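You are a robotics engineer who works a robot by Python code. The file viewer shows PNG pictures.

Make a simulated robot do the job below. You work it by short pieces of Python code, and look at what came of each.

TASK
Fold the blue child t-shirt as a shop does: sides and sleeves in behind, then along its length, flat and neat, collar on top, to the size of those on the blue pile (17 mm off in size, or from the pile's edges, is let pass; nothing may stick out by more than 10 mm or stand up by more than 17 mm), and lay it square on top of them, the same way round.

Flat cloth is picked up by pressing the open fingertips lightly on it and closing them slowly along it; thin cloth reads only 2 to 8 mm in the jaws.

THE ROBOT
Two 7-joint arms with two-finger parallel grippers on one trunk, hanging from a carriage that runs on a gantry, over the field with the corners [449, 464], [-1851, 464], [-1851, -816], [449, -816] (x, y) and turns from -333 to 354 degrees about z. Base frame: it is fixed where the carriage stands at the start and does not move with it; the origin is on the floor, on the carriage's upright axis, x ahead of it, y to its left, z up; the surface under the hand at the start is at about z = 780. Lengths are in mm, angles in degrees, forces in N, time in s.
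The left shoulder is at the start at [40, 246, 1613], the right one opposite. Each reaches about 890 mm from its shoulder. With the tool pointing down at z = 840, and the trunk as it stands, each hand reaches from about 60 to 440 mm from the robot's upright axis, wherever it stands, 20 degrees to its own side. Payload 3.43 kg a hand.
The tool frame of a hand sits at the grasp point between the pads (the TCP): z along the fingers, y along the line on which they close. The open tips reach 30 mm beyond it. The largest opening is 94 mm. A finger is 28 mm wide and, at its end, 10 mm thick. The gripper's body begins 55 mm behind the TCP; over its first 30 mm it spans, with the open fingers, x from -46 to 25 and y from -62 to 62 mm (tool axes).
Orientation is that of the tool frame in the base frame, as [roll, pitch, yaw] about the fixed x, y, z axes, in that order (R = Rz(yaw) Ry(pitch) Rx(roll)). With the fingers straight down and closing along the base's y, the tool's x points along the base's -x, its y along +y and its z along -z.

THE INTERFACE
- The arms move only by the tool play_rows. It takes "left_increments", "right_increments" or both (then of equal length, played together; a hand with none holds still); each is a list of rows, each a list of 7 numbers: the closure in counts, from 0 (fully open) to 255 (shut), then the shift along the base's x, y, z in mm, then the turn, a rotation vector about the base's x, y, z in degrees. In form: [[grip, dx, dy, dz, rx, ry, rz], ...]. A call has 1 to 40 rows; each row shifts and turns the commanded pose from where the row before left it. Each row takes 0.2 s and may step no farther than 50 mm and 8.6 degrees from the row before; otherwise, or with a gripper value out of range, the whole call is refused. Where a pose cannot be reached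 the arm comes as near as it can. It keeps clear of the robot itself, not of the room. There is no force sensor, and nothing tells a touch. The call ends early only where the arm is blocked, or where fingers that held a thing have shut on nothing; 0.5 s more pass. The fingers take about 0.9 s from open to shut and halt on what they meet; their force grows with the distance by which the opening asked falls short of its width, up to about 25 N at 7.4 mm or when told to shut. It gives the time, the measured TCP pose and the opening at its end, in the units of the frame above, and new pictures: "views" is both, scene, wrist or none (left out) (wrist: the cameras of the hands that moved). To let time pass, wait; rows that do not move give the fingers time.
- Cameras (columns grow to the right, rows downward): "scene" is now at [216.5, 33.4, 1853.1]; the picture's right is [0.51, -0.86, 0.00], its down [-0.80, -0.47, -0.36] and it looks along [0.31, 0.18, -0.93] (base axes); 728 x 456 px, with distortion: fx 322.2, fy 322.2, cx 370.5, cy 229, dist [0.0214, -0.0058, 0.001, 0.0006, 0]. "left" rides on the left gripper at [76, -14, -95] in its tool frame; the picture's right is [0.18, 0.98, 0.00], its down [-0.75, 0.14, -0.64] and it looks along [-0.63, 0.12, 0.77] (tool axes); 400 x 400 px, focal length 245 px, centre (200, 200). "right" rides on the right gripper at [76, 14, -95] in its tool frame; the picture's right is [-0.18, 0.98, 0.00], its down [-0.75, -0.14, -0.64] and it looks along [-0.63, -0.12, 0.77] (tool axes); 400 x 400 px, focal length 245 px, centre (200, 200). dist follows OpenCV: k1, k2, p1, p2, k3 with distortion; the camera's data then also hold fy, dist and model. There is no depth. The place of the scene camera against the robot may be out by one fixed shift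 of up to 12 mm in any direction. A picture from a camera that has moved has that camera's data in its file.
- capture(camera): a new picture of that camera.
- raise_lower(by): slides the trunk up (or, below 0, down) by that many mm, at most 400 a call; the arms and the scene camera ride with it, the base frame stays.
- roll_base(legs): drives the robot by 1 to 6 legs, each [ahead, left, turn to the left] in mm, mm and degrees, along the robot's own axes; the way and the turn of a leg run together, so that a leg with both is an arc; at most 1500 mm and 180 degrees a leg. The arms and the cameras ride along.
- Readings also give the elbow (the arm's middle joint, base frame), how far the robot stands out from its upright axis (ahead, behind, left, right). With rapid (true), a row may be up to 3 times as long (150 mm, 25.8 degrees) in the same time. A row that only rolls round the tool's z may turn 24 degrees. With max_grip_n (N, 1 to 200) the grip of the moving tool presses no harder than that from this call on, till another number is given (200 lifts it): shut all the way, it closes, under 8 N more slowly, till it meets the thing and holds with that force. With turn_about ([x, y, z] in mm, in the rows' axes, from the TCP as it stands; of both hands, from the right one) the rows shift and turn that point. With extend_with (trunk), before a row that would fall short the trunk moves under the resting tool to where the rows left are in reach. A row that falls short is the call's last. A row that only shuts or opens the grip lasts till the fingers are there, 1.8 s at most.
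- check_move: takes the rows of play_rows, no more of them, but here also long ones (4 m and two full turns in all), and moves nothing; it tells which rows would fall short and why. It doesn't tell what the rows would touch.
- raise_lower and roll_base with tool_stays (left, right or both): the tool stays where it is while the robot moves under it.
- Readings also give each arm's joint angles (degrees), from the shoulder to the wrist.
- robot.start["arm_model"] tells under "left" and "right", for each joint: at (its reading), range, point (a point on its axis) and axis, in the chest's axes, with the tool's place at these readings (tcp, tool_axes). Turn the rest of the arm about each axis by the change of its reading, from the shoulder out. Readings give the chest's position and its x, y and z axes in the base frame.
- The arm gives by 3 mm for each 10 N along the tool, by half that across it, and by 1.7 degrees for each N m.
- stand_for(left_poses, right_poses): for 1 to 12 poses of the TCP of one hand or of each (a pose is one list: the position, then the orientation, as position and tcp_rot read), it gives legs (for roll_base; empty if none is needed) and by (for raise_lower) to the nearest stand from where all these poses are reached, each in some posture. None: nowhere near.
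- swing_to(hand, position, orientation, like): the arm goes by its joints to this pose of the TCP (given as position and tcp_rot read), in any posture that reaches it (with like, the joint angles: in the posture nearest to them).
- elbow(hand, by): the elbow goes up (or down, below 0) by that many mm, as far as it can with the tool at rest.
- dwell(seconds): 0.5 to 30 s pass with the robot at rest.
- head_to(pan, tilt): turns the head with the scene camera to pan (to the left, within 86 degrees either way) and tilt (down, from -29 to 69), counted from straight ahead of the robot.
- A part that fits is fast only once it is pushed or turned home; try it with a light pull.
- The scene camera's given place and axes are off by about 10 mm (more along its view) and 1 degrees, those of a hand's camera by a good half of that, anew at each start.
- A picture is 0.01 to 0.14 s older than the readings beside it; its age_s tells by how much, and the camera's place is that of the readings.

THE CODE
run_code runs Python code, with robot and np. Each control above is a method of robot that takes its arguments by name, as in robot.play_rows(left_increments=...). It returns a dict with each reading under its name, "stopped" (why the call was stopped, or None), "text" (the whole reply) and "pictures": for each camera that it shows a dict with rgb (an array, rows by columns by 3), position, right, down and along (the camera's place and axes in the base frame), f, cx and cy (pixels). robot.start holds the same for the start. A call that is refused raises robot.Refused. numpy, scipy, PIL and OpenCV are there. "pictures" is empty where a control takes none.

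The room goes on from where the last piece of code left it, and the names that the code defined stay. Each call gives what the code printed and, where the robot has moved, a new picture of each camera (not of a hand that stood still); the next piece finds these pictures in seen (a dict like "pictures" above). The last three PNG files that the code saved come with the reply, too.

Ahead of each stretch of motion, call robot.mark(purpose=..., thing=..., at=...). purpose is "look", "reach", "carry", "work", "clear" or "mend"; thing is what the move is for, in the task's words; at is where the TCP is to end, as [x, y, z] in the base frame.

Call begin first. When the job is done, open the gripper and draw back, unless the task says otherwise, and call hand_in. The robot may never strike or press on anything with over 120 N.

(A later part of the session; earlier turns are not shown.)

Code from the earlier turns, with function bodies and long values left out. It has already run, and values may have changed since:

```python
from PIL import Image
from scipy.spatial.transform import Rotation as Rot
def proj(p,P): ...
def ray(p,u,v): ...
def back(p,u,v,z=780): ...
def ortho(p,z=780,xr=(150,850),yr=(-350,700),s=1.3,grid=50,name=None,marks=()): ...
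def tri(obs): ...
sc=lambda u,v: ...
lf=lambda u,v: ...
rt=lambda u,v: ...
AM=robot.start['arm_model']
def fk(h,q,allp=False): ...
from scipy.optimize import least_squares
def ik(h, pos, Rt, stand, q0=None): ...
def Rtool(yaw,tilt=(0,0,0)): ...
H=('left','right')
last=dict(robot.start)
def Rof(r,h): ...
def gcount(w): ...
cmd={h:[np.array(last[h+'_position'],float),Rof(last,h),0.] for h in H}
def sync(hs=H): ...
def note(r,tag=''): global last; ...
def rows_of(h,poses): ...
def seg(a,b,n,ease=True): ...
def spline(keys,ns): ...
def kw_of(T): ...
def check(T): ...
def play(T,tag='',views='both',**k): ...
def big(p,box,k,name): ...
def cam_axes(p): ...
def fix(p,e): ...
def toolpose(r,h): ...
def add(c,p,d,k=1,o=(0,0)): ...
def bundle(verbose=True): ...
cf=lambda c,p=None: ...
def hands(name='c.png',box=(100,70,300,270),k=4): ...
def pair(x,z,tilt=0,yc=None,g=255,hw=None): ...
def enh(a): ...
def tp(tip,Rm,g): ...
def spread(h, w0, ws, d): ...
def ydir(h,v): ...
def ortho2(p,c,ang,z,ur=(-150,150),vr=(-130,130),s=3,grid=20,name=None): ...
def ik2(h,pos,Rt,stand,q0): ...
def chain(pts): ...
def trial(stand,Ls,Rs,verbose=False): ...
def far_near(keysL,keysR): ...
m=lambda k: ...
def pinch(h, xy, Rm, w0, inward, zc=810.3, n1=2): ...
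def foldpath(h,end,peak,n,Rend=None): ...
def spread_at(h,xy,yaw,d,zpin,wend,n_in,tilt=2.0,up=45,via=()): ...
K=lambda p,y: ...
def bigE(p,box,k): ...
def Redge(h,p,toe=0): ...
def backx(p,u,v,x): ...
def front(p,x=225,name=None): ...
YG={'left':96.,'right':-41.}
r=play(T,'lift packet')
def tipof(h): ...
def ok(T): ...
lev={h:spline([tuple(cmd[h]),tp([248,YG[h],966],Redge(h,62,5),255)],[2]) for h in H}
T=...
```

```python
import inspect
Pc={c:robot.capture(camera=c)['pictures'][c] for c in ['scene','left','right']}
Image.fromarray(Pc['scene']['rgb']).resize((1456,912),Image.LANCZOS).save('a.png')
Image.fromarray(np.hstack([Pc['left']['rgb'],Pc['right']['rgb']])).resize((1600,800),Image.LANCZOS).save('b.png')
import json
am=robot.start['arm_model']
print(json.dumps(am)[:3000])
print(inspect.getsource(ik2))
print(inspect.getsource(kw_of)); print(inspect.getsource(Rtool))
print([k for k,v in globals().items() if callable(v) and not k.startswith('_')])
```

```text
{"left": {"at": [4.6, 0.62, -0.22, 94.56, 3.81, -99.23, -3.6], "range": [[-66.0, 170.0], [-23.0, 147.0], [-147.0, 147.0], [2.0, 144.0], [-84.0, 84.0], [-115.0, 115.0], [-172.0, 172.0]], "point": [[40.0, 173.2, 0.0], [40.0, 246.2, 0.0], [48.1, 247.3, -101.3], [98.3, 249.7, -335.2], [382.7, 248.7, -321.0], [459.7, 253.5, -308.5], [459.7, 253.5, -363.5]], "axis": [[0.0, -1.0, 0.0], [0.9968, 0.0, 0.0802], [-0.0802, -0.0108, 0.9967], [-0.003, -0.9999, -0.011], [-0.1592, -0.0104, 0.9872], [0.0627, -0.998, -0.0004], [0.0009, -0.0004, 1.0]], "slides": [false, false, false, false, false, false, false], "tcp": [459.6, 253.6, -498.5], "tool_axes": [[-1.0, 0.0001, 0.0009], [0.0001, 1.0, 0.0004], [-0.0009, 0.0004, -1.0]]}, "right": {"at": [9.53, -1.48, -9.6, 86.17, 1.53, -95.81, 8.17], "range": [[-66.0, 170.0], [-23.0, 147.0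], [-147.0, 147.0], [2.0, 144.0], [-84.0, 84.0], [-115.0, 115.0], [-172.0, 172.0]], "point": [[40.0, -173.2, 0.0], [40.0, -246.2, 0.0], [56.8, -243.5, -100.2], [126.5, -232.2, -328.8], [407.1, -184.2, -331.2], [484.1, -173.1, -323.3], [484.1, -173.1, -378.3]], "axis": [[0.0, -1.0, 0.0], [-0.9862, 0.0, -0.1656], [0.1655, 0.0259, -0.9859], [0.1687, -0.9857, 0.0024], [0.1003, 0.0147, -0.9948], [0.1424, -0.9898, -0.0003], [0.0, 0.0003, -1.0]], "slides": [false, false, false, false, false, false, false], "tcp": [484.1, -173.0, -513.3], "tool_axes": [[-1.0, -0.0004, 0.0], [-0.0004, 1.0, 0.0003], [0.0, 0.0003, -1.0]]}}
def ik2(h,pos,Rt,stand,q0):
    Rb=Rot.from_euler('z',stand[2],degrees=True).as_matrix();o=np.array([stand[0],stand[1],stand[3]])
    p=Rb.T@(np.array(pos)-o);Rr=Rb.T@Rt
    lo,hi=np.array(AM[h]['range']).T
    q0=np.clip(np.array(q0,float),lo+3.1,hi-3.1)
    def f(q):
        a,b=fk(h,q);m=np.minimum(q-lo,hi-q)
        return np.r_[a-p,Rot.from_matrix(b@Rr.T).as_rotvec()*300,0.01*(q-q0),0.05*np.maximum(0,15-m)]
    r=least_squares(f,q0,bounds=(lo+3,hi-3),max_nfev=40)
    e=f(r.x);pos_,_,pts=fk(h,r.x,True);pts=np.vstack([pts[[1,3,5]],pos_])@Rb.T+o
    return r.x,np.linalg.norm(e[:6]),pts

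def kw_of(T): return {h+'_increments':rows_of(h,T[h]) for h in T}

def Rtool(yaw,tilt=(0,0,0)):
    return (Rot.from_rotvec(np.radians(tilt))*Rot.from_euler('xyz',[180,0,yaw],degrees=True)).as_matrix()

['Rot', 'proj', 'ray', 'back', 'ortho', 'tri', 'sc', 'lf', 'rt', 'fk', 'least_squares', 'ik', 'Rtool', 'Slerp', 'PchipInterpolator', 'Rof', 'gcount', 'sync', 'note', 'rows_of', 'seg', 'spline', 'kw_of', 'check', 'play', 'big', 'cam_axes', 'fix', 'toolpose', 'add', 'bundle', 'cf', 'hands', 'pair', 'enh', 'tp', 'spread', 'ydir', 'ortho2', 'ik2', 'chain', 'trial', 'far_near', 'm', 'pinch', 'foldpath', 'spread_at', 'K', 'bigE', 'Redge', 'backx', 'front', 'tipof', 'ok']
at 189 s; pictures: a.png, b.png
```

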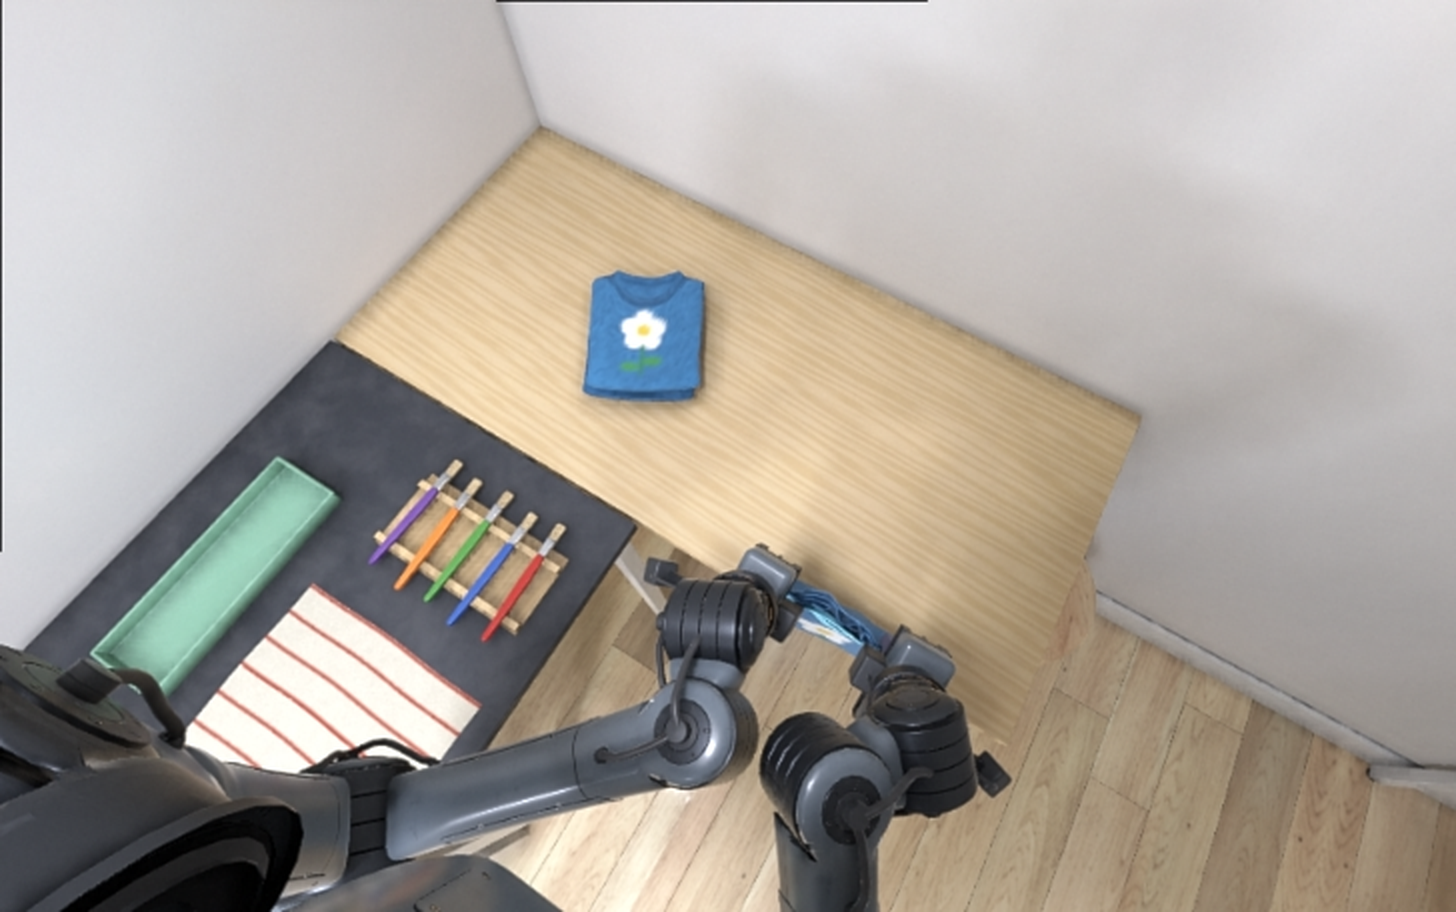

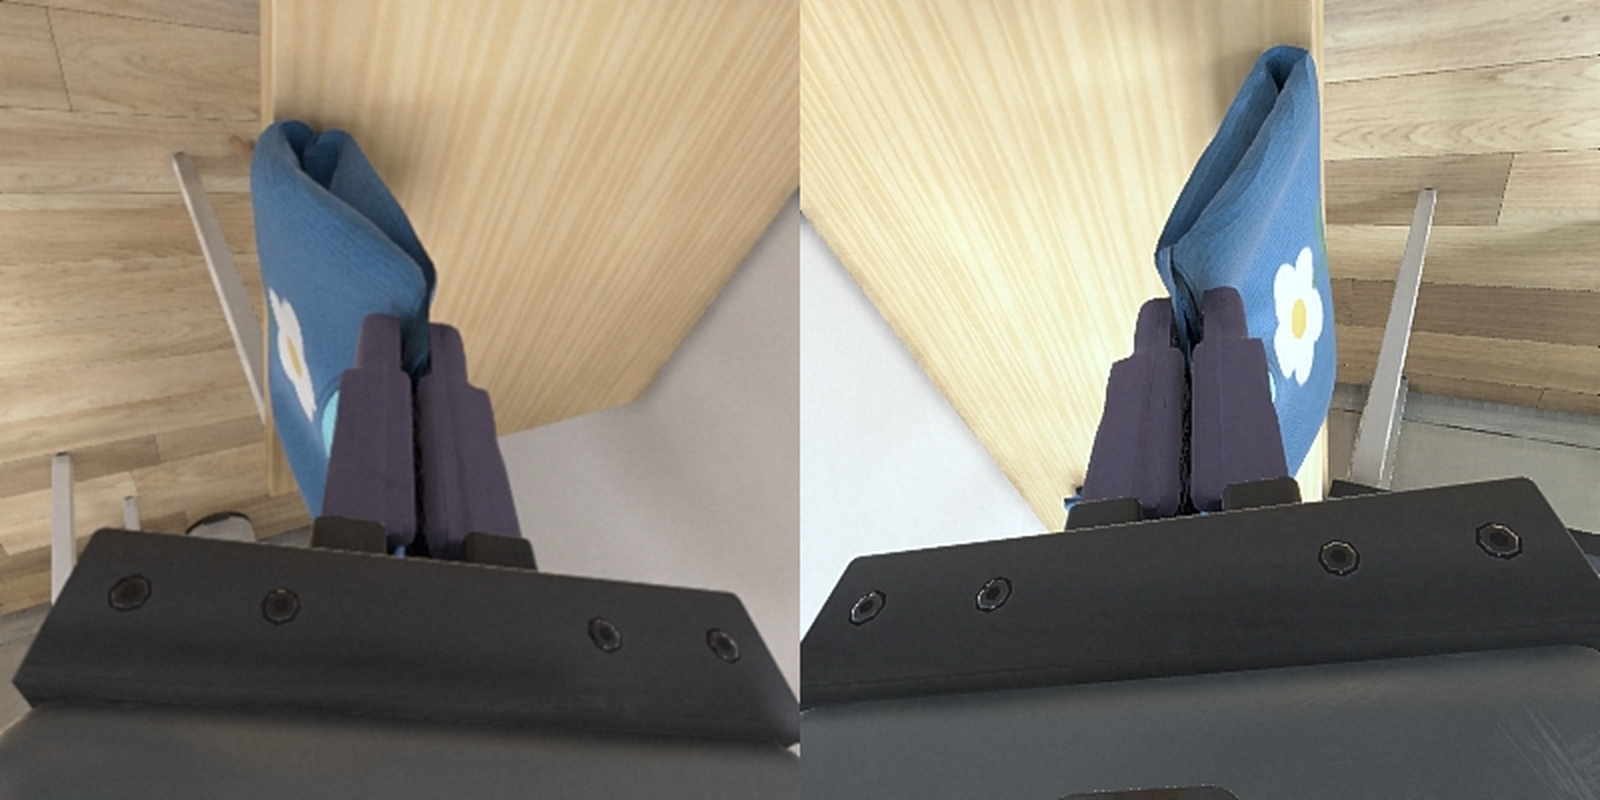

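```python
stand0=(-107.2,24.3,0.07,1451.7)
def manifold(h,pos,Rt,stand,q0,j,vals):
    Rb=Rot.from_euler('z',stand[2],degrees=True).as_matrix();o=np.array([stand[0],stand[1],stand[3]])
    p=Rb.T@(np.array(pos)-o);Rr=Rb.T@Rt
    q=np.array(q0,float);out=[]
    for v in vals:
        def f(x):
            a,b=fk(h,x)
            return np.r_[a-p,Rot.from_matrix(b@Rr.T).as_rotvec()*300,(x[j]-v)*1.0]
        r=least_squares(f,q);q=r.x
        pos_,_,pts=fk(h,q,True);pts=np.vstack([pts[[3,4,5]]])@Rb.T+o
        out.append((q.copy(),np.linalg.norm(f(q)),pts))
    return out
for h in H:
    print(h)
    q0=last[h+'_joint angles']
    for q,e,pts in manifold(h,cmd[h][0],cmd[h][1],stand0,q0,4,np.arange(q0[4],-85,-12)):
        print(q.round(0),round(e,1),pts.round(0).tolist())
```

```text
left
[ -13.    6.  -46.  118.   69.  -69. -119.] 0.1 [[-123.0, 282.0, 1116.0], [76.0, 83.0, 1159.0], [147.0, 115.0, 1160.0]]
[ -3.  21. -58. 119.  58. -76. -88.] 0.0 [[-67.0, 368.0, 1126.0], [71.0, 119.0, 1143.0], [147.0, 115.0, 1160.0]]
[ -1.  25. -60. 120.  46. -78. -73.] 0.0 [[-55.0, 392.0, 1134.0], [75.0, 139.0, 1141.0], [147.0, 115.0, 1160.0]]
[  1.  28. -60. 121.  34. -79. -61.] 0.0 [[-49.0, 407.0, 1141.0], [82.0, 154.0, 1142.0], [147.0, 115.0, 1160.0]]
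[  1.  30. -59. 122.  22. -79. -49.] 0.0 [[-44.0, 418.0, 1146.0], [91.0, 167.0, 1144.0], [147.0, 115.0, 1160.0]]
[  2.  32. -57. 122.  10. -79. -37.] 0.0 [[-38.0, 426.0, 1150.0], [101.0, 177.0, 1148.0], [147.0, 115.0, 1160.0]]
[  3.  32. -56. 122.  -2. -79. -26.] 0.0 [[-32.0, 430.0, 1153.0], [113.0, 185.0, 1153.0], [147.0, 115.0, 1160.0]]
[  5.  33. -54. 122. -14. -79. -15.] 0.0 [[-24.0, 432.0, 1156.0], [126.0, 190.0, 1159.0], [147.0, 115.0, 1160.0]]
[  7.  33. -54. 121. -26. -79.  -4.] 0.0 [[-13.0, 433.0, 1158.0], [139.0, 193.0, 1165.0], [147.0, 115.0, 1160.0]]
[ 10.  33. -54. 121. -38. -78.   8.] 0.0 [[1.0, 432.0, 1160.0], [154.0, 192.0, 1173.0], [147.0, 115.0, 1160.0]]
[ 14.  32. -56. 120. -50. -77.  22.] 0.0 [[22.0, 431.0, 1165.0], [168.0, 187.0, 1182.0], [147.0, 115.0, 1160.0]]
[ 22.  33. -62. 119. -62. -75.  39.] 0.0 [[57.0, 430.0, 1178.0], [184.0, 176.0, 1193.0], [147.0, 115.0, 1160.0]]
[ 37.  32. -77. 118. -73. -70.  61.] 2.9 [[119.0, 425.0, 1212.0], [196.0, 151.0, 1210.0], [147.0, 114.0, 1161.0]]
right
[ -17.   -8.  -38.  118.   79.  -65. -141.] 0.0 [[-140.0, -157.0, 1126.0], [95.0, -8.0, 1188.0], [151.0, -60.0, 1171.0]]
[ -26.  -27.  -25.  120.   67.  -56. -155.] 0.0 [[-173.0, -55.0, 1174.0], [106.0, -6.0, 1205.0], [151.0, -60.0, 1171.0]]
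[ -33.  -46.  -16.  121.   55.  -48. -167.] 0.0 [[-166.0, 26.0, 1241.0], [116.0, -8.0, 1218.0], [151.0, -60.0, 1171.0]]
[ -36.  -63.   -6.  122.   43.  -43. -178.] 0.0 [[-130.0, 83.0, 1314.0], [124.0, -12.0, 1227.0], [151.0, -60.0, 1171.0]]
[ -32.  -81.    9.  122.   31.  -39. -188.] 0.0 [[-73.0, 112.0, 1384.0], [131.0, -17.0, 1233.0], [151.0, -60.0, 1171.0]]
[ 113.  -82.  164.  123.   19.  -37. -198.] 0.0 [[-4.0, 113.0, 1445.0], [137.0, -22.0, 1238.0], [151.0, -60.0, 1171.0]]
[ 119.  -66.  181.  123.    7.  -35. -208.] 0.0 [[69.0, 88.0, 1491.0], [143.0, -26.0, 1241.0], [151.0, -60.0, 1171.0]]
[ 116.  -50.  189.  123.   -5.  -35. -217.] 0.0 [[140.0, 40.0, 1519.0], [149.0, -30.0, 1243.0], [151.0, -60.0, 1171.0]]
[ 112.  -34.  197.  123.  -17.  -36. -227.] 0.0 [[201.0, -26.0, 1526.0], [155.0, -35.0, 1245.0], [151.0, -60.0, 1171.0]]
[ 106.  -18.  205.  122.  -29.  -39. -237.] 0.0 [[247.0, -104.0, 1510.0], [163.0, -39.0, 1246.0], [151.0, -60.0, 1171.0]]
[  98.   -3.  215.  122.  -41.  -42. -247.] 0.0 [[271.0, -186.0, 1471.0], [171.0, -45.0, 1245.0], [151.0, -60.0, 1171.0]]
[  87.   11.  228.  121.  -53.  -48. -258.] 0.0 [[268.0, -265.0, 1412.0], [181.0, -53.0, 1243.0], [151.0, -60.0, 1171.0]]
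[  71.   23.  246.  120.  -65.  -54. -270.] 0.0 [[235.0, -328.0, 1336.0], [190.0, -64.0, 1238.0], [151.0, -60.0, 1171.0]]
[  49.   30.  271.  118.  -77.  -64. -283.] 0.0 [[168.0, -361.0, 1249.0], [199.0, -79.0, 1229.0], [151.0, -60.0, 1171.0]]
at 189 s; pictures: none, as the robot has not moved
```

```python
for h in H:
    print(h)
    q0=last[h+'_joint angles']
    for q,e,pts in manifold(h,cmd[h][0],cmd[h][1],stand0,q0,6,np.arange(q0[6],130,15)):
        print(q.round(0),round(e,1),pts.round(0).tolist())
print(robot.elbow.__doc__)
print(robot.swing_to.__doc__)
```

```text
left
[ -13.    5.  -45.  118.   69.  -69. -119.] 0.0 [[-125.0, 279.0, 1116.0], [76.0, 82.0, 1160.0], [147.0, 115.0, 1160.0]]
[  -7.   15.  -54.  119.   66.  -74. -104.] 0.0 [[-90.0, 331.0, 1118.0], [71.0, 99.0, 1149.0], [147.0, 115.0, 1160.0]]
[ -3.  21. -58. 119.  58. -76. -89.] 0.0 [[-69.0, 366.0, 1125.0], [71.0, 118.0, 1143.0], [147.0, 115.0, 1160.0]]
[ -1.  25. -60. 120.  46. -78. -74.] 0.0 [[-56.0, 391.0, 1134.0], [75.0, 138.0, 1141.0], [147.0, 115.0, 1160.0]]
[  1.  29. -60. 121.  32. -79. -59.] 0.0 [[-48.0, 409.0, 1141.0], [83.0, 156.0, 1142.0], [147.0, 115.0, 1160.0]]
[  2.  31. -58. 122.  17. -79. -44.] 0.0 [[-42.0, 421.0, 1148.0], [95.0, 171.0, 1146.0], [147.0, 115.0, 1160.0]]
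[  3.  32. -56. 122.   1. -79. -29.] 0.0 [[-34.0, 429.0, 1153.0], [110.0, 183.0, 1152.0], [147.0, 115.0, 1160.0]]
[  5.  33. -54. 122. -15. -79. -14.] 0.0 [[-23.0, 433.0, 1156.0], [127.0, 191.0, 1159.0], [147.0, 115.0, 1160.0]]
[  8.  33. -54. 121. -31. -79.   1.] 0.0 [[-8.0, 433.0, 1159.0], [145.0, 193.0, 1168.0], [147.0, 115.0, 1160.0]]
[ 12.  33. -55. 120. -45. -78.  16.] 0.0 [[12.0, 431.0, 1163.0], [162.0, 190.0, 1178.0], [147.0, 115.0, 1160.0]]
[ 18.  32. -59. 119. -57. -77.  31.] 0.0 [[39.0, 430.0, 1171.0], [177.0, 182.0, 1188.0], [147.0, 115.0, 1160.0]]
[ 26.  33. -66. 119. -66. -74.  46.] 0.0 [[75.0, 430.0, 1187.0], [189.0, 169.0, 1198.0], [147.0, 115.0, 1160.0]]
[ 39.  33. -80. 118. -70. -69.  61.] 0.0 [[125.0, 429.0, 1221.0], [194.0, 153.0, 1209.0], [147.0, 115.0, 1160.0]]
[  57.   30. -100.  119.  -67.  -63.   76.] 0.0 [[188.0, 414.0, 1278.0], [193.0, 135.0, 1220.0], [147.0, 115.0, 1160.0]]
[  76.   21. -122.  119.  -58.  -55.   91.] 0.0 [[244.0, 366.0, 1355.0], [186.0, 118.0, 1228.0], [147.0, 115.0, 1160.0]]
[  91.    5. -140.  120.  -46.  -48.  106.] 0.0 [[272.0, 280.0, 1433.0], [174.0, 104.0, 1232.0], [147.0, 115.0, 1160.0]]
[ 102.  -15. -154.  121.  -32.  -42.  121.] 0.0 [[255.0, 169.0, 1491.0], [162.0, 93.0, 1233.0], [147.0, 115.0, 1160.0]]
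right
[ -17.   -8.  -38.  118.   79.  -65. -141.] 0.0 [[-140.0, -157.0, 1126.0], [95.0, -8.0, 1188.0], [151.0, -60.0, 1171.0]]
[  -6.    8.  -53.  117.   86.  -74. -126.] 0.0 [[-81.0, -242.0, 1112.0], [85.0, -18.0, 1170.0], [151.0, -60.0, 1171.0]]
[   1.   16.  -62.  118.   83.  -79. -111.] 0.0 [[-45.0, -287.0, 1118.0], [78.0, -34.0, 1158.0], [151.0, -60.0, 1171.0]]
[  3.  20. -64. 119.  72. -81. -96.] 0.0 [[-36.0, -313.0, 1125.0], [75.0, -53.0, 1152.0], [151.0, -60.0, 1171.0]]
[  3.  24. -64. 120.  57. -82. -81.] 0.0 [[-37.0, -333.0, 1131.0], [77.0, -73.0, 1149.0], [151.0, -60.0, 1171.0]]
[  2.  26. -61. 122.  40. -82. -66.] 0.0 [[-42.0, -348.0, 1137.0], [82.0, -92.0, 1150.0], [151.0, -60.0, 1171.0]]
[  1.  28. -57. 123.  22. -82. -51.] 0.0 [[-46.0, -358.0, 1140.0], [93.0, -109.0, 1153.0], [151.0, -60.0, 1171.0]]
[ -0.  29. -52. 123.   4. -82. -36.] 0.0 [[-48.0, -362.0, 1142.0], [107.0, -123.0, 1157.0], [151.0, -60.0, 1171.0]]
[ -0.  28. -48. 123. -15. -82. -21.] 0.0 [[-47.0, -361.0, 1142.0], [123.0, -133.0, 1164.0], [151.0, -60.0, 1171.0]]
[  1.  27. -45. 122. -33. -82.  -6.] 0.0 [[-40.0, -356.0, 1140.0], [141.0, -138.0, 1171.0], [151.0, -60.0, 1171.0]]
[  3.  25. -43. 121. -50. -82.   9.] 0.0 [[-28.0, -348.0, 1138.0], [160.0, -138.0, 1180.0], [151.0, -60.0, 1171.0]]
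[  6.  24. -43. 120. -66. -81.  24.] 0.0 [[-11.0, -340.0, 1138.0], [177.0, -132.0, 1188.0], [151.0, -60.0, 1171.0]]
[ 10.  23. -45. 118. -79. -80.  39.] 0.0 [[13.0, -336.0, 1141.0], [192.0, -122.0, 1198.0], [151.0, -60.0, 1171.0]]
[ 18.  25. -53. 117. -86. -77.  54.] 0.0 [[51.0, -343.0, 1156.0], [201.0, -107.0, 1208.0], [151.0, -60.0, 1171.0]]
[ 35.  29. -73. 118. -83. -69.  69.] 0.0 [[120.0, -361.0, 1204.0], [203.0, -89.0, 1222.0], [151.0, -60.0, 1171.0]]
[  60.   27. -102.  119.  -72.  -59.   84.] 0.0 [[204.0, -350.0, 1290.0], [196.0, -71.0, 1234.0], [151.0, -60.0, 1171.0]]
[  83.   15. -127.  120.  -57.  -49.   99.] 0.0 [[262.0, -286.0, 1391.0], [183.0, -56.0, 1242.0], [151.0, -60.0, 1171.0]]
[  98.   -4. -146.  122.  -40.  -42.  114.] 0.0 [[270.0, -179.0, 1476.0], [170.0, -45.0, 1245.0], [151.0, -60.0, 1171.0]]
[ 109.  -27. -160.  123.  -22.  -37.  129.] 0.0 [[223.0, -58.0, 1522.0], [158.0, -37.0, 1245.0], [151.0, -60.0, 1171.0]]
None
None
at 189 s; pictures: none, as the robot has not moved
```

```python
h='right'
for dx,dz,pit,toe in [(0,0,65,5),(6,-4,62,5),(6,0,75,5),(6,0,85,5),(6,0,90,5),(6,0,100,5),(6,0,65,0),(6,0,85,0),(6,0,90,0),(50,0,65,5),(50,0,85,5),(50,-60,65,5),(50,-60,85,5),(0,-60,65,5),(0,-60,85,5),(0,60,65,5),(0,60,85,5)]:
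    P=tp([242+dx,-41,966+dz],Redge(h,pit,toe),255)
    q0=last[h+'_joint angles']
    M=manifold(h,P[0],P[1],stand0,q0,6,np.arange(-150,0,10))
    print((dx,dz,pit,toe),'q5',[int(m_[0][4]) for m_ in M]);print('      elbow z',[int(m_[2][0][2]) for m_ in M],'y',[int(m_[2][0][1]) for m_ in M][::3])
```

```text
(0, 0, 65, 5) q5 [62, 70, 75, 76, 75, 70, 63, 54, 44, 34, 23, 11, 0, -11, -22]
      elbow z [1170, 1136, 1118, 1113, 1115, 1120, 1125, 1130, 1135, 1139, 1143, 1146, 1147, 1148, 1149] y [-66, -241, -317, -355, -371]
(6, -4, 62, 5) q5 [47, 54, 60, 63, 65, 63, 59, 54, 47, 38, 29, 19, 9, 0, -10]
      elbow z [1205, 1164, 1136, 1120, 1116, 1118, 1123, 1130, 1137, 1144, 1151, 1156, 1161, 1166, 1169] y [-22, -206, -312, -363, -389]
(6, 0, 75, 5) q5 [105, 105, 105, 105, 119, 135, 146, 156, 165, 174, 183, 191, 200, 210, 221]
      elbow z [1114, 1119, 1135, 1148, 1198, 1266, 1316, 1352, 1373, 1382, 1379, 1364, 1338, 1299, 1249] y [-175, -303, -227, -60, 50]
(6, 0, 85, 5) q5 [105, 105, 105, 105, 96, 67, 48, 29, 11, -6, -24, -42, -61, -84, -105]
      elbow z [1163, 1154, 1135, 1174, 1158, 1124, 1116, 1112, 1111, 1112, 1114, 1119, 1128, 1149, 1188] y [-41, -308, -267, -210, -119]
(6, 0, 90, 5) q5 [105, 105, 105, 106, 106, 65, 44, 25, 6, -11, -30, -49, -71, -105, -105]
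      elbow z [1193, 1188, 1181, 1174, 1164, 1124, 1115, 1111, 1111, 1114, 1120, 1129, 1147, 1215, 1211] y [-4, -26, -253, -179, -68]
(6, 0, 100, 5) q5 [106, 106, 106, 106, 127, 145, 157, 169, 180, 190, 202, 215, 232, 253, 253]
      elbow z [1196, 1198, 1200, 1201, 1274, 1329, 1356, 1371, 1379, 1382, 1379, 1364, 1321, 1251, 1249] y [-295, -297, -181, -67, 38]
(6, 0, 65, 0) q5 [74, 89, 105, 105, 105, 105, 93, 77, 63, 49, 36, 22, 8, -5, -19]
      elbow z [1152, 1116, 1116, 1126, 1147, 1171, 1165, 1157, 1156, 1155, 1155, 1155, 1153, 1151, 1147] y [-87, -277, -323, -357, -369]
(6, 0, 85, 0) q5 [105, 105, 105, 105, 105, 90, 63, 43, 25, 6, -11, -30, -49, -69, -105]
      elbow z [1168, 1162, 1156, 1149, 1138, 1166, 1134, 1122, 1115, 1112, 1111, 1112, 1117, 1128, 1185] y [-34, -65, -295, -248, -161]
(6, 0, 90, 0) q5 [106, 106, 106, 106, 106, 106, 106, 106, 18, 0, -19, -38, -58, -82, -105]
      elbow z [1192, 1188, 1184, 1180, 1175, 1169, 1161, 1146, 1113, 1111, 1113, 1118, 1129, 1155, 1206] y [-4, -19, -46, -217, -112]
(50, 0, 65, 5) q5 [65, 69, 69, 67, 62, 55, 47, 38, 28, 18, 7, -3, -14, -24, -34]
      elbow z [1152, 1128, 1116, 1112, 1111, 1113, 1115, 1118, 1121, 1123, 1126, 1128, 1129, 1131, 1133] y [-69, -208, -276, -312, -328]
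(50, 0, 85, 5) q5 [106, 106, 106, 106, 133, 146, 157, 167, 176, 186, 195, 206, 217, 231, 253]
      elbow z [1162, 1167, 1172, 1177, 1280, 1329, 1359, 1377, 1385, 1386, 1378, 1360, 1328, 1272, 1189] y [-278, -288, -183, -59, 32]
(50, -60, 65, 5) q5 [39, 42, 43, 43, 41, 38, 34, 28, 22, 16, 9, 1, -5, -12, -19]
      elbow z [1202, 1171, 1148, 1132, 1121, 1116, 1114, 1114, 1116, 1120, 1125, 1130, 1137, 1144, 1153] y [1, -128, -231, -299, -344]
(50, -60, 85, 5) q5 [94, 86, 76, 65, 54, 42, 29, 16, 3, -9, -22, -35, -47, -59, -70]
      elbow z [1124, 1120, 1117, 1115, 1114, 1112, 1112, 1112, 1112, 1112, 1112, 1112, 1113, 1114, 1116] y [-157, -188, -201, -200, -190]
(0, -60, 65, 5) q5 [34, 38, 42, 44, 44, 43, 41, 37, 32, 27, 20, 13, 6, -1, -8]
      elbow z [1228, 1192, 1164, 1143, 1129, 1122, 1120, 1121, 1125, 1130, 1136, 1143, 1150, 1158, 1166] y [12, -138, -259, -332, -374]
(0, -60, 85, 5) q5 [106, 106, 87, 74, 61, 49, 36, 22, 9, -4, -18, -31, -44, -57, -70]
      elbow z [1116, 1120, 1113, 1111, 1111, 1111, 1111, 1112, 1112, 1113, 1113, 1112, 1112, 1112, 1113] y [-201, -220, -228, -222, -203]
(0, 60, 65, 5) q5 [105, 105, 105, 105, 105, 105, 105, 103, 66, 45, 25, 6, -12, -31, -51]
      elbow z [1118, 1113, 1112, 1166, 1194, 1214, 1231, 1239, 1177, 1161, 1150, 1141, 1132, 1123, 1116] y [-158, -336, -338, -373, -338]
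(0, 60, 85, 5) q5 [105, 105, 105, 105, 105, 105, 105, 105, 105, -6, -30, -56, -96, -105, -105]
      elbow z [1229, 1225, 1220, 1215, 1209, 1203, 1196, 1187, 1176, 1112, 1122, 1146, 1226, 1250, 1246] y [35, 22, 2, -200, 32]
at 189 s; pictures: none, as the robot has not moved
```

```python
def Pl(h,d,z,pit,toe=5,yo=0,g=255):
    s=1 if h=='left' else -1
    return tp([d,yo+s*68.5,z],Redge(h,pit,toe),g)
def scan(h,P,zc,q7s=np.arange(-120,121,20)):
    st=(0,0,0,zc);out=[]
    Rt=P[1];p=P[0]-np.array([0,0,zc])
    lo,hi=np.array(AM[h]['range']).T
    for v in q7s:
        best=None
        for q0 in ([10,25,-50,100,-v*0.5-20,-80,v],[40,20,-80,80,-50,-70,v]):
            def f(x):
                a,b=fk(h,x)
                return np.r_[a-p,Rot.from_matrix(b@Rt.T).as_rotvec()*300,(x[6]-v)]
            r=least_squares(f,np.clip(q0,lo+1,hi-1),bounds=(lo,hi),max_nfev=40)
            e=np.linalg.norm(r.fun)
            if best is None or e<best[1]: best=(r.x,e)
            if e<1: break
        q,e=best
        if e<1:
            pts=fk(h,q,True)[2]+[0,0,zc]
            out.append((q,pts[[3,4,5]]))
    return out
for (d,z,pit,zc) in [(349,1000,62,1515),(400,960,75,1515),(450,900,90,1515),(350,900,90,1440),(420,830,120,1440),(380,830,120,1440),(380,830,120,1500),(420,830,120,1380)]:
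    print('---',d,z,pit,zc)
    for q,pts in scan('right',Pl('right',d,z,pit),zc):
        print(q.round(0),pts.round(0).tolist())
```

```text
--- 349 1000 62 1515
[ -25.   -7.  -32.  116.   50.  -57. -120.] [[-79.0, -187.0, 1202.0], [175.0, -59.0, 1207.0], [246.0, -88.0, 1194.0]]
[ -16.   10.  -45.  116.   52.  -64. -100.] [[-32.0, -281.0, 1184.0], [169.0, -78.0, 1192.0], [246.0, -88.0, 1194.0]]
[ -7.  21. -55. 116.  47. -69. -80.] [[18.0, -343.0, 1190.0], [170.0, -103.0, 1183.0], [246.0, -88.0, 1194.0]]
[  1.  28. -63. 117.  36. -72. -60.] [[58.0, -383.0, 1204.0], [180.0, -127.0, 1181.0], [246.0, -88.0, 1194.0]]
[  7.  34. -68. 118.  22. -74. -40.] [[90.0, -409.0, 1220.0], [196.0, -147.0, 1186.0], [246.0, -88.0, 1194.0]]
[ 14.  37. -71. 118.   5. -75. -20.] [[119.0, -424.0, 1236.0], [217.0, -160.0, 1194.0], [246.0, -88.0, 1194.0]]
[ 21.  38. -75. 118. -12. -74.  -0.] [[150.0, -431.0, 1251.0], [239.0, -165.0, 1206.0], [246.0, -88.0, 1194.0]]
[ 29.  38. -81. 118. -28. -73.  20.] [[185.0, -430.0, 1268.0], [261.0, -160.0, 1220.0], [246.0, -88.0, 1194.0]]
[ 40.  36. -89. 117. -41. -71.  40.] [[227.0, -420.0, 1291.0], [279.0, -146.0, 1234.0], [246.0, -88.0, 1194.0]]
[  53.   32. -102.  116.  -50.  -67.   60.] [[279.0, -399.0, 1327.0], [289.0, -126.0, 1246.0], [246.0, -88.0, 1194.0]]
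[  68.   23. -120.  116.  -52.  -62.   80.] [[334.0, -355.0, 1382.0], [289.0, -103.0, 1257.0], [246.0, -88.0, 1194.0]]
[  83.    8. -138.  116.  -47.  -54.  100.] [[374.0, -271.0, 1453.0], [279.0, -81.0, 1264.0], [246.0, -88.0, 1194.0]]
--- 400 960 75 1515
[  -8.   -9.  -27.   99.   53.  -73. -120.] [[19.0, -179.0, 1182.0], [274.0, -52.0, 1180.0], [343.0, -88.0, 1172.0]]
[  -8.   -2.  -31.  101.   39.  -77. -100.] [[21.0, -221.0, 1176.0], [266.0, -76.0, 1171.0], [343.0, -88.0, 1172.0]]
[ -7.   4. -31. 103.  21. -78. -80.] [[24.0, -251.0, 1175.0], [267.0, -102.0, 1166.0], [343.0, -88.0, 1172.0]]
[ -6.   7. -30. 103.   1. -79. -60.] [[32.0, -274.0, 1176.0], [276.0, -127.0, 1166.0], [343.0, -88.0, 1172.0]]
[ -3.  10. -30. 103. -19. -78. -40.] [[48.0, -291.0, 1178.0], [293.0, -148.0, 1169.0], [343.0, -88.0, 1172.0]]
[  1.  13. -31. 101. -37. -77. -20.] [[72.0, -308.0, 1182.0], [315.0, -161.0, 1176.0], [343.0, -88.0, 1172.0]]
[  7.  17. -36.  99. -52. -74.   0.] [[107.0, -328.0, 1191.0], [339.0, -164.0, 1187.0], [343.0, -88.0, 1172.0]]
[ 17.  23. -48.  98. -61. -67.  20.] [[156.0, -355.0, 1214.0], [361.0, -158.0, 1202.0], [343.0, -88.0, 1172.0]]
[ 35.  28. -70.  98. -62. -56.  40.] [[227.0, -381.0, 1264.0], [373.0, -141.0, 1220.0], [343.0, -88.0, 1172.0]]
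[  59.   27. -103.   99.  -53.  -43.   60.] [[308.0, -373.0, 1348.0], [373.0, -119.0, 1237.0], [343.0, -88.0, 1172.0]]
[  81.   14. -133.  101.  -39.  -31.   80.] [[367.0, -307.0, 1442.0], [364.0, -100.0, 1246.0], [343.0, -88.0, 1172.0]]
--- 450 900 90 1515
[   9.  -16.  -14.   70.   47.  -78. -120.] [[122.0, -144.0, 1201.0], [384.0, -51.0, 1139.0], [450.0, -88.0, 1119.0]]
[   7.  -11.  -17.   74.   28.  -82. -100.] [[112.0, -170.0, 1191.0], [374.0, -75.0, 1132.0], [450.0, -88.0, 1119.0]]
[  7.  -8. -16.  75.   7. -83. -80.] [[110.0, -190.0, 1187.0], [374.0, -102.0, 1128.0], [450.0, -88.0, 1119.0]]
[  8.  -5. -15.  75. -14. -83. -60.] [[116.0, -207.0, 1186.0], [383.0, -127.0, 1126.0], [450.0, -88.0, 1119.0]]
[ 11.  -3. -16.  73. -35. -81. -40.] [[133.0, -223.0, 1188.0], [400.0, -148.0, 1127.0], [450.0, -88.0, 1119.0]]
[ 16.   1. -19.  69. -52. -76. -20.] [[159.0, -242.0, 1196.0], [424.0, -160.0, 1131.0], [450.0, -88.0, 1119.0]]
[ 23.   6. -31.  65. -64. -66.  -0.] [[195.0, -269.0, 1213.0], [450.0, -162.0, 1144.0], [450.0, -88.0, 1119.0]]
[ 34.  13. -54.  63. -68. -48.  20.] [[244.0, -300.0, 1248.0], [470.0, -147.0, 1166.0], [450.0, -88.0, 1119.0]]
[ 51.  17. -87.  66. -61. -25.  40.] [[302.0, -313.0, 1308.0], [472.0, -119.0, 1187.0], [450.0, -88.0, 1119.0]]
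[  68.   12. -120.   70.  -47.   -7.   60.] [[348.0, -290.0, 1376.0], [458.0, -99.0, 1196.0], [450.0, -88.0, 1119.0]]
[  80.    1. -146.   74.  -28.    5.   80.] [[370.0, -237.0, 1431.0], [444.0, -93.0, 1197.0], [450.0, -88.0, 1119.0]]
--- 350 900 90 1440
[   7.    7.  -50.   97.   81. -103. -120.] [[100.0, -266.0, 1106.0], [284.0, -48.0, 1105.0], [350.0, -88.0, 1119.0]]
[  -2.    4.  -39.  103.   49.  -98. -100.] [[52.0, -252.0, 1100.0], [274.0, -73.0, 1110.0], [350.0, -88.0, 1119.0]]
[ -7.   1. -29. 105.  19. -96. -80.] [[25.0, -239.0, 1100.0], [273.0, -100.0, 1110.0], [350.0, -88.0, 1119.0]]
[ -9.  -3. -20. 105. -11. -96. -60.] [[14.0, -219.0, 1102.0], [283.0, -126.0, 1108.0], [350.0, -88.0, 1119.0]]
[ -9.  -8. -11. 103. -41. -97. -40.] [[19.0, -192.0, 1105.0], [300.0, -146.0, 1104.0], [350.0, -88.0, 1119.0]]
[  -6.  -15.   -0.   99.  -72. -101.  -20.] [[39.0, -156.0, 1112.0], [324.0, -158.0, 1098.0], [350.0, -88.0, 1119.0]]
[ 42.  26. -74.  97. -81. -41.  60.] [[259.0, -367.0, 1209.0], [394.0, -118.0, 1176.0], [350.0, -88.0, 1119.0]]
[  79.   18. -125.  103.  -49.  -17.   80.] [[360.0, -329.0, 1359.0], [373.0, -98.0, 1193.0], [350.0, -88.0, 1119.0]]
--- 420 830 120 1440
[  32.  -17.  -10.   34.   50.  -97. -120.] [[235.0, -143.0, 1181.0], [468.0, -48.0, 1048.0], [530.0, -88.0, 1020.0]]
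[  26.  -14.  -10.   44.   28. -101. -100.] [[210.0, -158.0, 1159.0], [457.0, -73.0, 1046.0], [530.0, -88.0, 1020.0]]
[  24.  -14.   -5.   48.    4. -102.  -80.] [[201.0, -164.0, 1152.0], [456.0, -100.0, 1043.0], [530.0, -88.0, 1020.0]]
[  25.  -13.    2.   46.  -21. -102.  -60.] [[207.0, -169.0, 1154.0], [463.0, -124.0, 1037.0], [530.0, -88.0, 1020.0]]
[ 29. -12.   6.  38. -43. -99. -40.] [[230.0, -180.0, 1166.0], [478.0, -145.0, 1029.0], [530.0, -88.0, 1020.0]]
[ 42.  -8.  -3.  16. -62. -84. -20.] [[287.0, -200.0, 1211.0], [508.0, -161.0, 1035.0], [530.0, -88.0, 1020.0]]
[  66.   -9. -145.   34.  -50.   51.   60.] [[334.0, -175.0, 1284.0], [509.0, -61.0, 1091.0], [530.0, -88.0, 1020.0]]
--- 380 830 120 1440
[  21.  -13.  -20.   50.   54. -106. -120.] [[186.0, -161.0, 1145.0], [424.0, -48.0, 1037.0], [490.0, -88.0, 1020.0]]
[  17.  -12.  -15.   58.   30. -106. -100.] [[164.0, -167.0, 1133.0], [415.0, -73.0, 1039.0], [490.0, -88.0, 1020.0]]
[  15.  -13.   -8.   61.    5. -106.  -80.] [[153.0, -166.0, 1129.0], [414.0, -99.0, 1038.0], [490.0, -88.0, 1020.0]]
[  15.  -14.    1.   59.  -21. -106.  -60.] [[158.0, -163.0, 1132.0], [421.0, -123.0, 1031.0], [490.0, -88.0, 1020.0]]
[  19.  -15.    9.   53.  -46. -106.  -40.] [[177.0, -163.0, 1140.0], [435.0, -143.0, 1021.0], [490.0, -88.0, 1020.0]]
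[  25.  -13.   13.   42.  -67. -105.  -20.] [[209.0, -174.0, 1153.0], [454.0, -157.0, 1010.0], [490.0, -88.0, 1020.0]]
[ 36.  -7.  -2.  24. -83. -86.  -0.] [[261.0, -203.0, 1185.0], [489.0, -166.0, 1018.0], [490.0, -88.0, 1020.0]]
[  60.   -1. -110.   36.  -74.   20.   40.] [[326.0, -211.0, 1259.0], [512.0, -74.0, 1093.0], [490.0, -88.0, 1020.0]]
[  68.   -1. -134.   50.  -54.   36.   60.] [[347.0, -216.0, 1296.0], [487.0, -70.0, 1096.0], [490.0, -88.0, 1020.0]]
--- 380 830 120 1500
[  31.  -19.    1.   24.   46.  -82. -120.] [[232.0, -136.0, 1242.0], [438.0, -50.0, 1065.0], [490.0, -88.0, 1020.0]]
[  23.  -15.   -6.   37.   26.  -91. -100.] [[197.0, -153.0, 1213.0], [423.0, -74.0, 1058.0], [490.0, -88.0, 1020.0]]
[ 21. -13.  -4.  42.   3. -93. -80.] [[188.0, -166.0, 1204.0], [421.0, -101.0, 1054.0], [490.0, -88.0, 1020.0]]
[ 23. -11.  -2.  39. -20. -92. -60.] [[196.0, -178.0, 1205.0], [428.0, -126.0, 1049.0], [490.0, -88.0, 1020.0]]
[ 28.  -9.  -3.  29. -41. -86. -40.] [[227.0, -193.0, 1221.0], [446.0, -148.0, 1045.0], [490.0, -88.0, 1020.0]]
--- 420 830 120 1380
[  22.  -11.  -18.   60.   32. -115. -100.] [[194.0, -174.0, 1085.0], [453.0, -73.0, 1028.0], [530.0, -88.0, 1020.0]]
[  20.  -13.   -8.   63.    6. -113.  -80.] [[181.0, -164.0, 1081.0], [452.0, -97.0, 1027.0], [530.0, -88.0, 1020.0]]
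[  21.  -17.    4.   62.  -21. -114.  -60.] [[183.0, -152.0, 1086.0], [459.0, -121.0, 1021.0], [530.0, -88.0, 1020.0]]
[  67.   -1. -111.   37.  -79.   25.   40.] [[347.0, -210.0, 1237.0], [548.0, -69.0, 1093.0], [530.0, -88.0, 1020.0]]
[  76.   -1. -134.   52.  -57.   42.   60.] [[363.0, -217.0, 1278.0], [521.0, -67.0, 1095.0], [530.0, -88.0, 1020.0]]
at 189 s; pictures: none, as the robot has not moved
```

```python
robot.mark(purpose='carry',thing='folded blue t-shirt',at=[236,27,1053])
r=robot.raise_lower(by=60);note(r,'raise');sync()
r=robot.elbow(hand='left',by=18);note(r,'elbL');print(r['text'][:0]);sync()
T={h:seg(tuple(cmd[h]),tp([250,YG[h],1026],Redge(h,62,5),255),3) for h in H}
if ok(T): play(T,'lev')
for h in H: print(h,tipof(h).round(1),last[h+'_elbow'])
```

```text
raise t 189.7 stopped the arm was blocked (arm near the other arm); the commanded pose is now the measured one base [-105.3, 23.2, 0.4] chest [-106.8, 24.5, 1464.3]
   left [230.3, 98.8, 1002.8] [154.1, 4.3, 87.6] w 6.7 q [-12.7, 5.8, -46.2, 118.3, 70.2, -69.3, -119.1] cmd [229.3  98.6 989.1]
   right [228.0, -43.1, 1010.8] [-155.9, 4.6, -88.0] w 6.7 q [-16.8, -7.7, -38.5, 118.2, 78.8, -64.8, -141.3] cmd [227.3 -43.3 998.1]
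elbL t 191.1 stopped None base [-105.3, 23.2, 0.4] chest [-107.4, 24.2, 1464.4]
   left [229.2, 98.6, 1001.8] [154.3, 4.3, 87.6] w 6.7 q [-1.4, 23.4, -59.8, 119.9, 52.8, -77.4, -81.5] cmd [ 230.3   98.8 1002.8]
   right [227.0, -43.8, 1010.0] [-156.1, 4.5, -88.0] w 6.7 q [-16.7, -7.7, -38.5, 118.0, 79.0, -64.9, -141.4] cmd [ 228.   -43.1 1010.8]

right hand would fall short: row 2, 3 (row 2: the arm would meet the robot's body; short by 13.0 mm and 1.0 degrees; another posture of the arm reaches the last pose; with extend_with the robot looks for a place from which the rows are in reach)
left [242.1  96.  974.8] [-60.0, 380.0, 1142.0]
right [239.1 -41.2 982.7] [-140.0, -157.0, 1138.0]
at 191 s; pictures: scene, right, left
```

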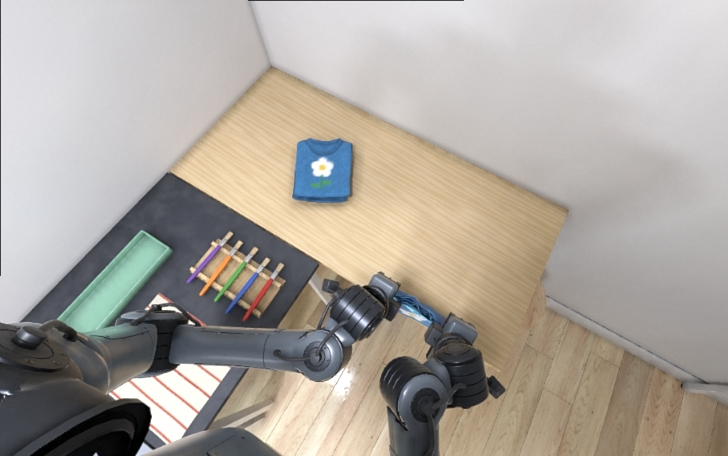

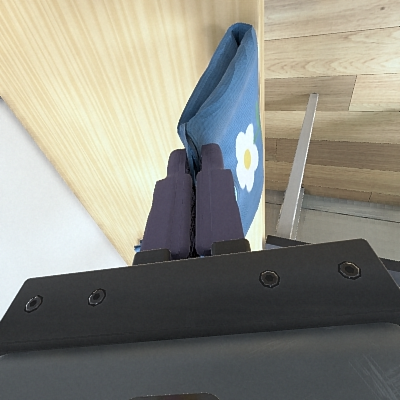

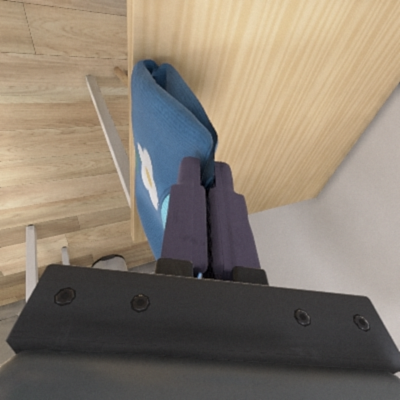

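```python
r=robot.raise_lower(by=47);note(r,'raise2');sync()
if not r['stopped']:
    zt=r['chest position'][2]-1451.7+966
    T={h:seg(tuple(cmd[h]),tp([250,YG[h],zt],Redge(h,62,5),255),3) for h in H}
    if ok(T): play(T,'lev')
for h in H: print(h,tipof(h).round(1),last[h+'_elbow'])
```

```text
raise2 t 192.8 stopped None base [-105.3, 23.2, 0.4] chest [-107.2, 24.4, 1511.0]
   left [229.5, 99.0, 1049.0] [154.2, 4.3, 87.6] w 6.7 q [-1.2, 23.6, -59.8, 120.0, 52.2, -77.5, -80.9] cmd [ 229.2   98.6 1001.8]
   right [227.6, -43.3, 1057.1] [-156.0, 4.5, -88.0] w 6.7 q [-16.6, -7.7, -38.6, 118.0, 79.2, -64.9, -141.6] cmd [ 227.   -43.8 1010. ]
every row is in reach
lev t 194.0 stopped None base [-105.3, 23.2, 0.4] chest [-107.2, 24.3, 1511.0]
   left [236.0, 97.7, 1051.7] [152.0, 4.4, 87.5] w 6.7 q [-0.4, 24.0, -60.9, 119.8, 52.9, -75.5, -80.4] cmd [ 236.    98.6 1051.7]
   right [235.9, -43.8, 1052.0] [-152.0, 4.6, -87.7] w 6.7 q [-20.3, -5.9, -36.9, 118.5, 63.5, -61.3, -128.2] cmd [ 236.   -43.6 1051.7]
left [ 250.    95.1 1025.3] [-55.0, 383.0, 1190.0]
right [ 249.9  -41.1 1025.6] [-160.0, -169.0, 1188.0]
at 194 s; pictures: scene, right, left
```

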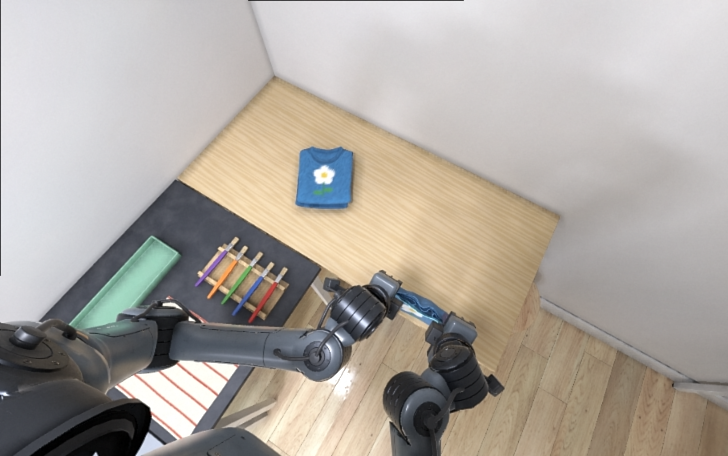

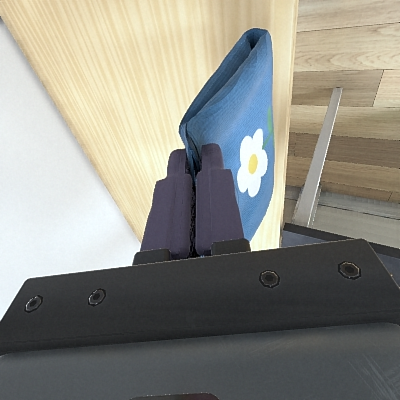

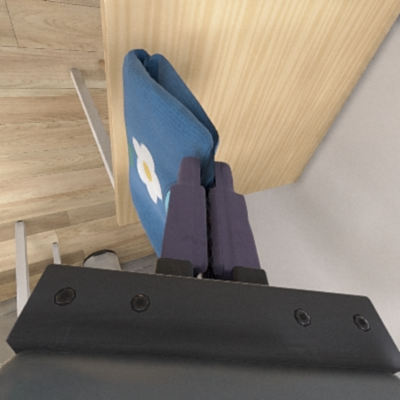

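```python
st=(-107.2,24.3,0.07,1511.0)
h='right'
for q,e,pts in manifold(h,np.array(last[h+'_position']),Rof(last,h),st,last[h+'_joint angles'],6,np.arange(-128,-50,8)):
    print(q.round(0),round(e,1),pts.round(0).tolist())
r=robot.elbow(hand='right',by=-25);note(r,'elbR');print(r['text'])
```

```text
[ -20.   -6.  -37.  118.   64.  -61. -128.] 0.0 [[-159.0, -170.0, 1188.0], [80.0, -22.0, 1230.0], [147.0, -61.0, 1219.0]]
[ -16.    2.  -43.  118.   66.  -65. -120.] 0.0 [[-136.0, -213.0, 1178.0], [76.0, -28.0, 1222.0], [147.0, -61.0, 1219.0]]
[ -11.    8.  -49.  118.   67.  -68. -112.] 0.0 [[-112.0, -248.0, 1175.0], [73.0, -36.0, 1215.0], [147.0, -61.0, 1219.0]]
[  -7.   14.  -54.  118.   66.  -71. -104.] 0.0 [[-90.0, -277.0, 1176.0], [71.0, -45.0, 1209.0], [147.0, -61.0, 1219.0]]
[ -4.  18. -58. 119.  64. -73. -96.] 0.0 [[-72.0, -300.0, 1180.0], [71.0, -55.0, 1205.0], [147.0, -61.0, 1219.0]]
[ -1.  21. -61. 119.  60. -75. -88.] 0.0 [[-58.0, -318.0, 1185.0], [71.0, -65.0, 1202.0], [147.0, -61.0, 1219.0]]
[  1.  24. -63. 119.  54. -76. -80.] 0.0 [[-46.0, -334.0, 1190.0], [73.0, -75.0, 1200.0], [147.0, -61.0, 1219.0]]
[  3.  26. -64. 120.  48. -77. -72.] 0.0 [[-38.0, -347.0, 1196.0], [76.0, -86.0, 1199.0], [147.0, -61.0, 1219.0]]
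[  4.  28. -65. 120.  42. -77. -64.] 0.0 [[-31.0, -358.0, 1201.0], [80.0, -96.0, 1200.0], [147.0, -61.0, 1219.0]]
[  5.  30. -65. 121.  34. -78. -56.] 0.0 [[-25.0, -367.0, 1206.0], [85.0, -105.0, 1201.0], [147.0, -61.0, 1219.0]]
elbR t 195.5 stopped None base [-105.3, 23.2, 0.4] chest [-107.2, 24.2, 1511.1]
   left [235.8, 97.4, 1051.7] [152.0, 4.4, 87.5] w 6.7 q [-0.4, 24.0, -60.9, 119.8, 52.8, -75.5, -80.4] cmd [ 236.    98.6 1051.7]
   right [235.9, -44.2, 1051.9] [-151.9, 4.5, -87.7] w 6.7 q [-15.5, 2.3, -43.3, 118.2, 66.0, -65.1, -119.6] cmd [ 236.   -43.6 1051.7]
time: 195.5
left_position: [235.8, 97.4, 1051.7]
left_tcp_rot: [152.0, 4.4, 87.5]
left_width: 6.7
left_joint angles: [-0.4, 24.0, -60.9, 119.8, 52.8, -75.5, -80.4]
left_elbow: [-55.0, 383.0, 1190.0]
right_position: [235.9, -44.2, 1051.9]
right_tcp_rot: [-151.9, 4.5, -87.7]
right_width: 6.7
right_joint angles: [-15.5, 2.3, -43.3, 118.2, 66.0, -65.1, -119.6]
right_elbow: [-136.0, -214.0, 1178.0]
trunk travel left (down, up): [-664.0, 117.0]
robot x, y, heading: [-105.3, 23.2, 0.4]
stands out: [370.0, 100.0, 430.0, 320.0]
chest position: [-107.2, 24.2, 1511.1]
chest axes: [[1.0, 0.0013, 0.0001], [-0.0013, 1.0, -0.0002], [-0.0001, 0.0002, 1.0]]
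head pan, tilt: [30.6, 68.8]
at 196 s; pictures: scene
```

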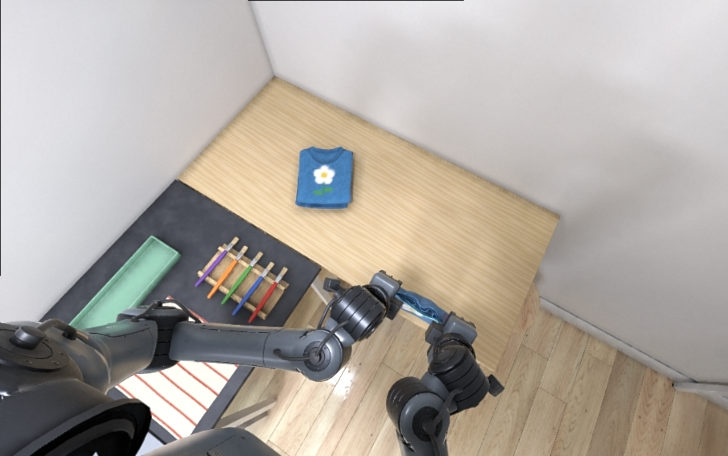

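```python
sync()
def emu(keys,ns,yo=0):
    return {h:spline([tuple(cmd[h])]+[tp([250+s,YG[h]+yo,z],Redge(h,p,5),255) for s,z,p in keys],ns) for h in H}
K_=[(0,995,62),(35,982,68),(85,935,80),(130,890,95)]
for n in (2,3,4):
    print(n); ok(emu(K_[:n],[3,3,5,5][:n]))
print('low pitch');ok(emu([(0,995,60),(35,982,60),(85,935,65),(130,890,75)],[3,3,5,5]))
print('yo');ok(emu(K_,[3,3,5,5],-25))
```

```text
2
every row is in reach
3
every row is in reach
4
every row is in reach
low pitch
every row is in reach
yo
every row is in reach
at 196 s; pictures: scene
```

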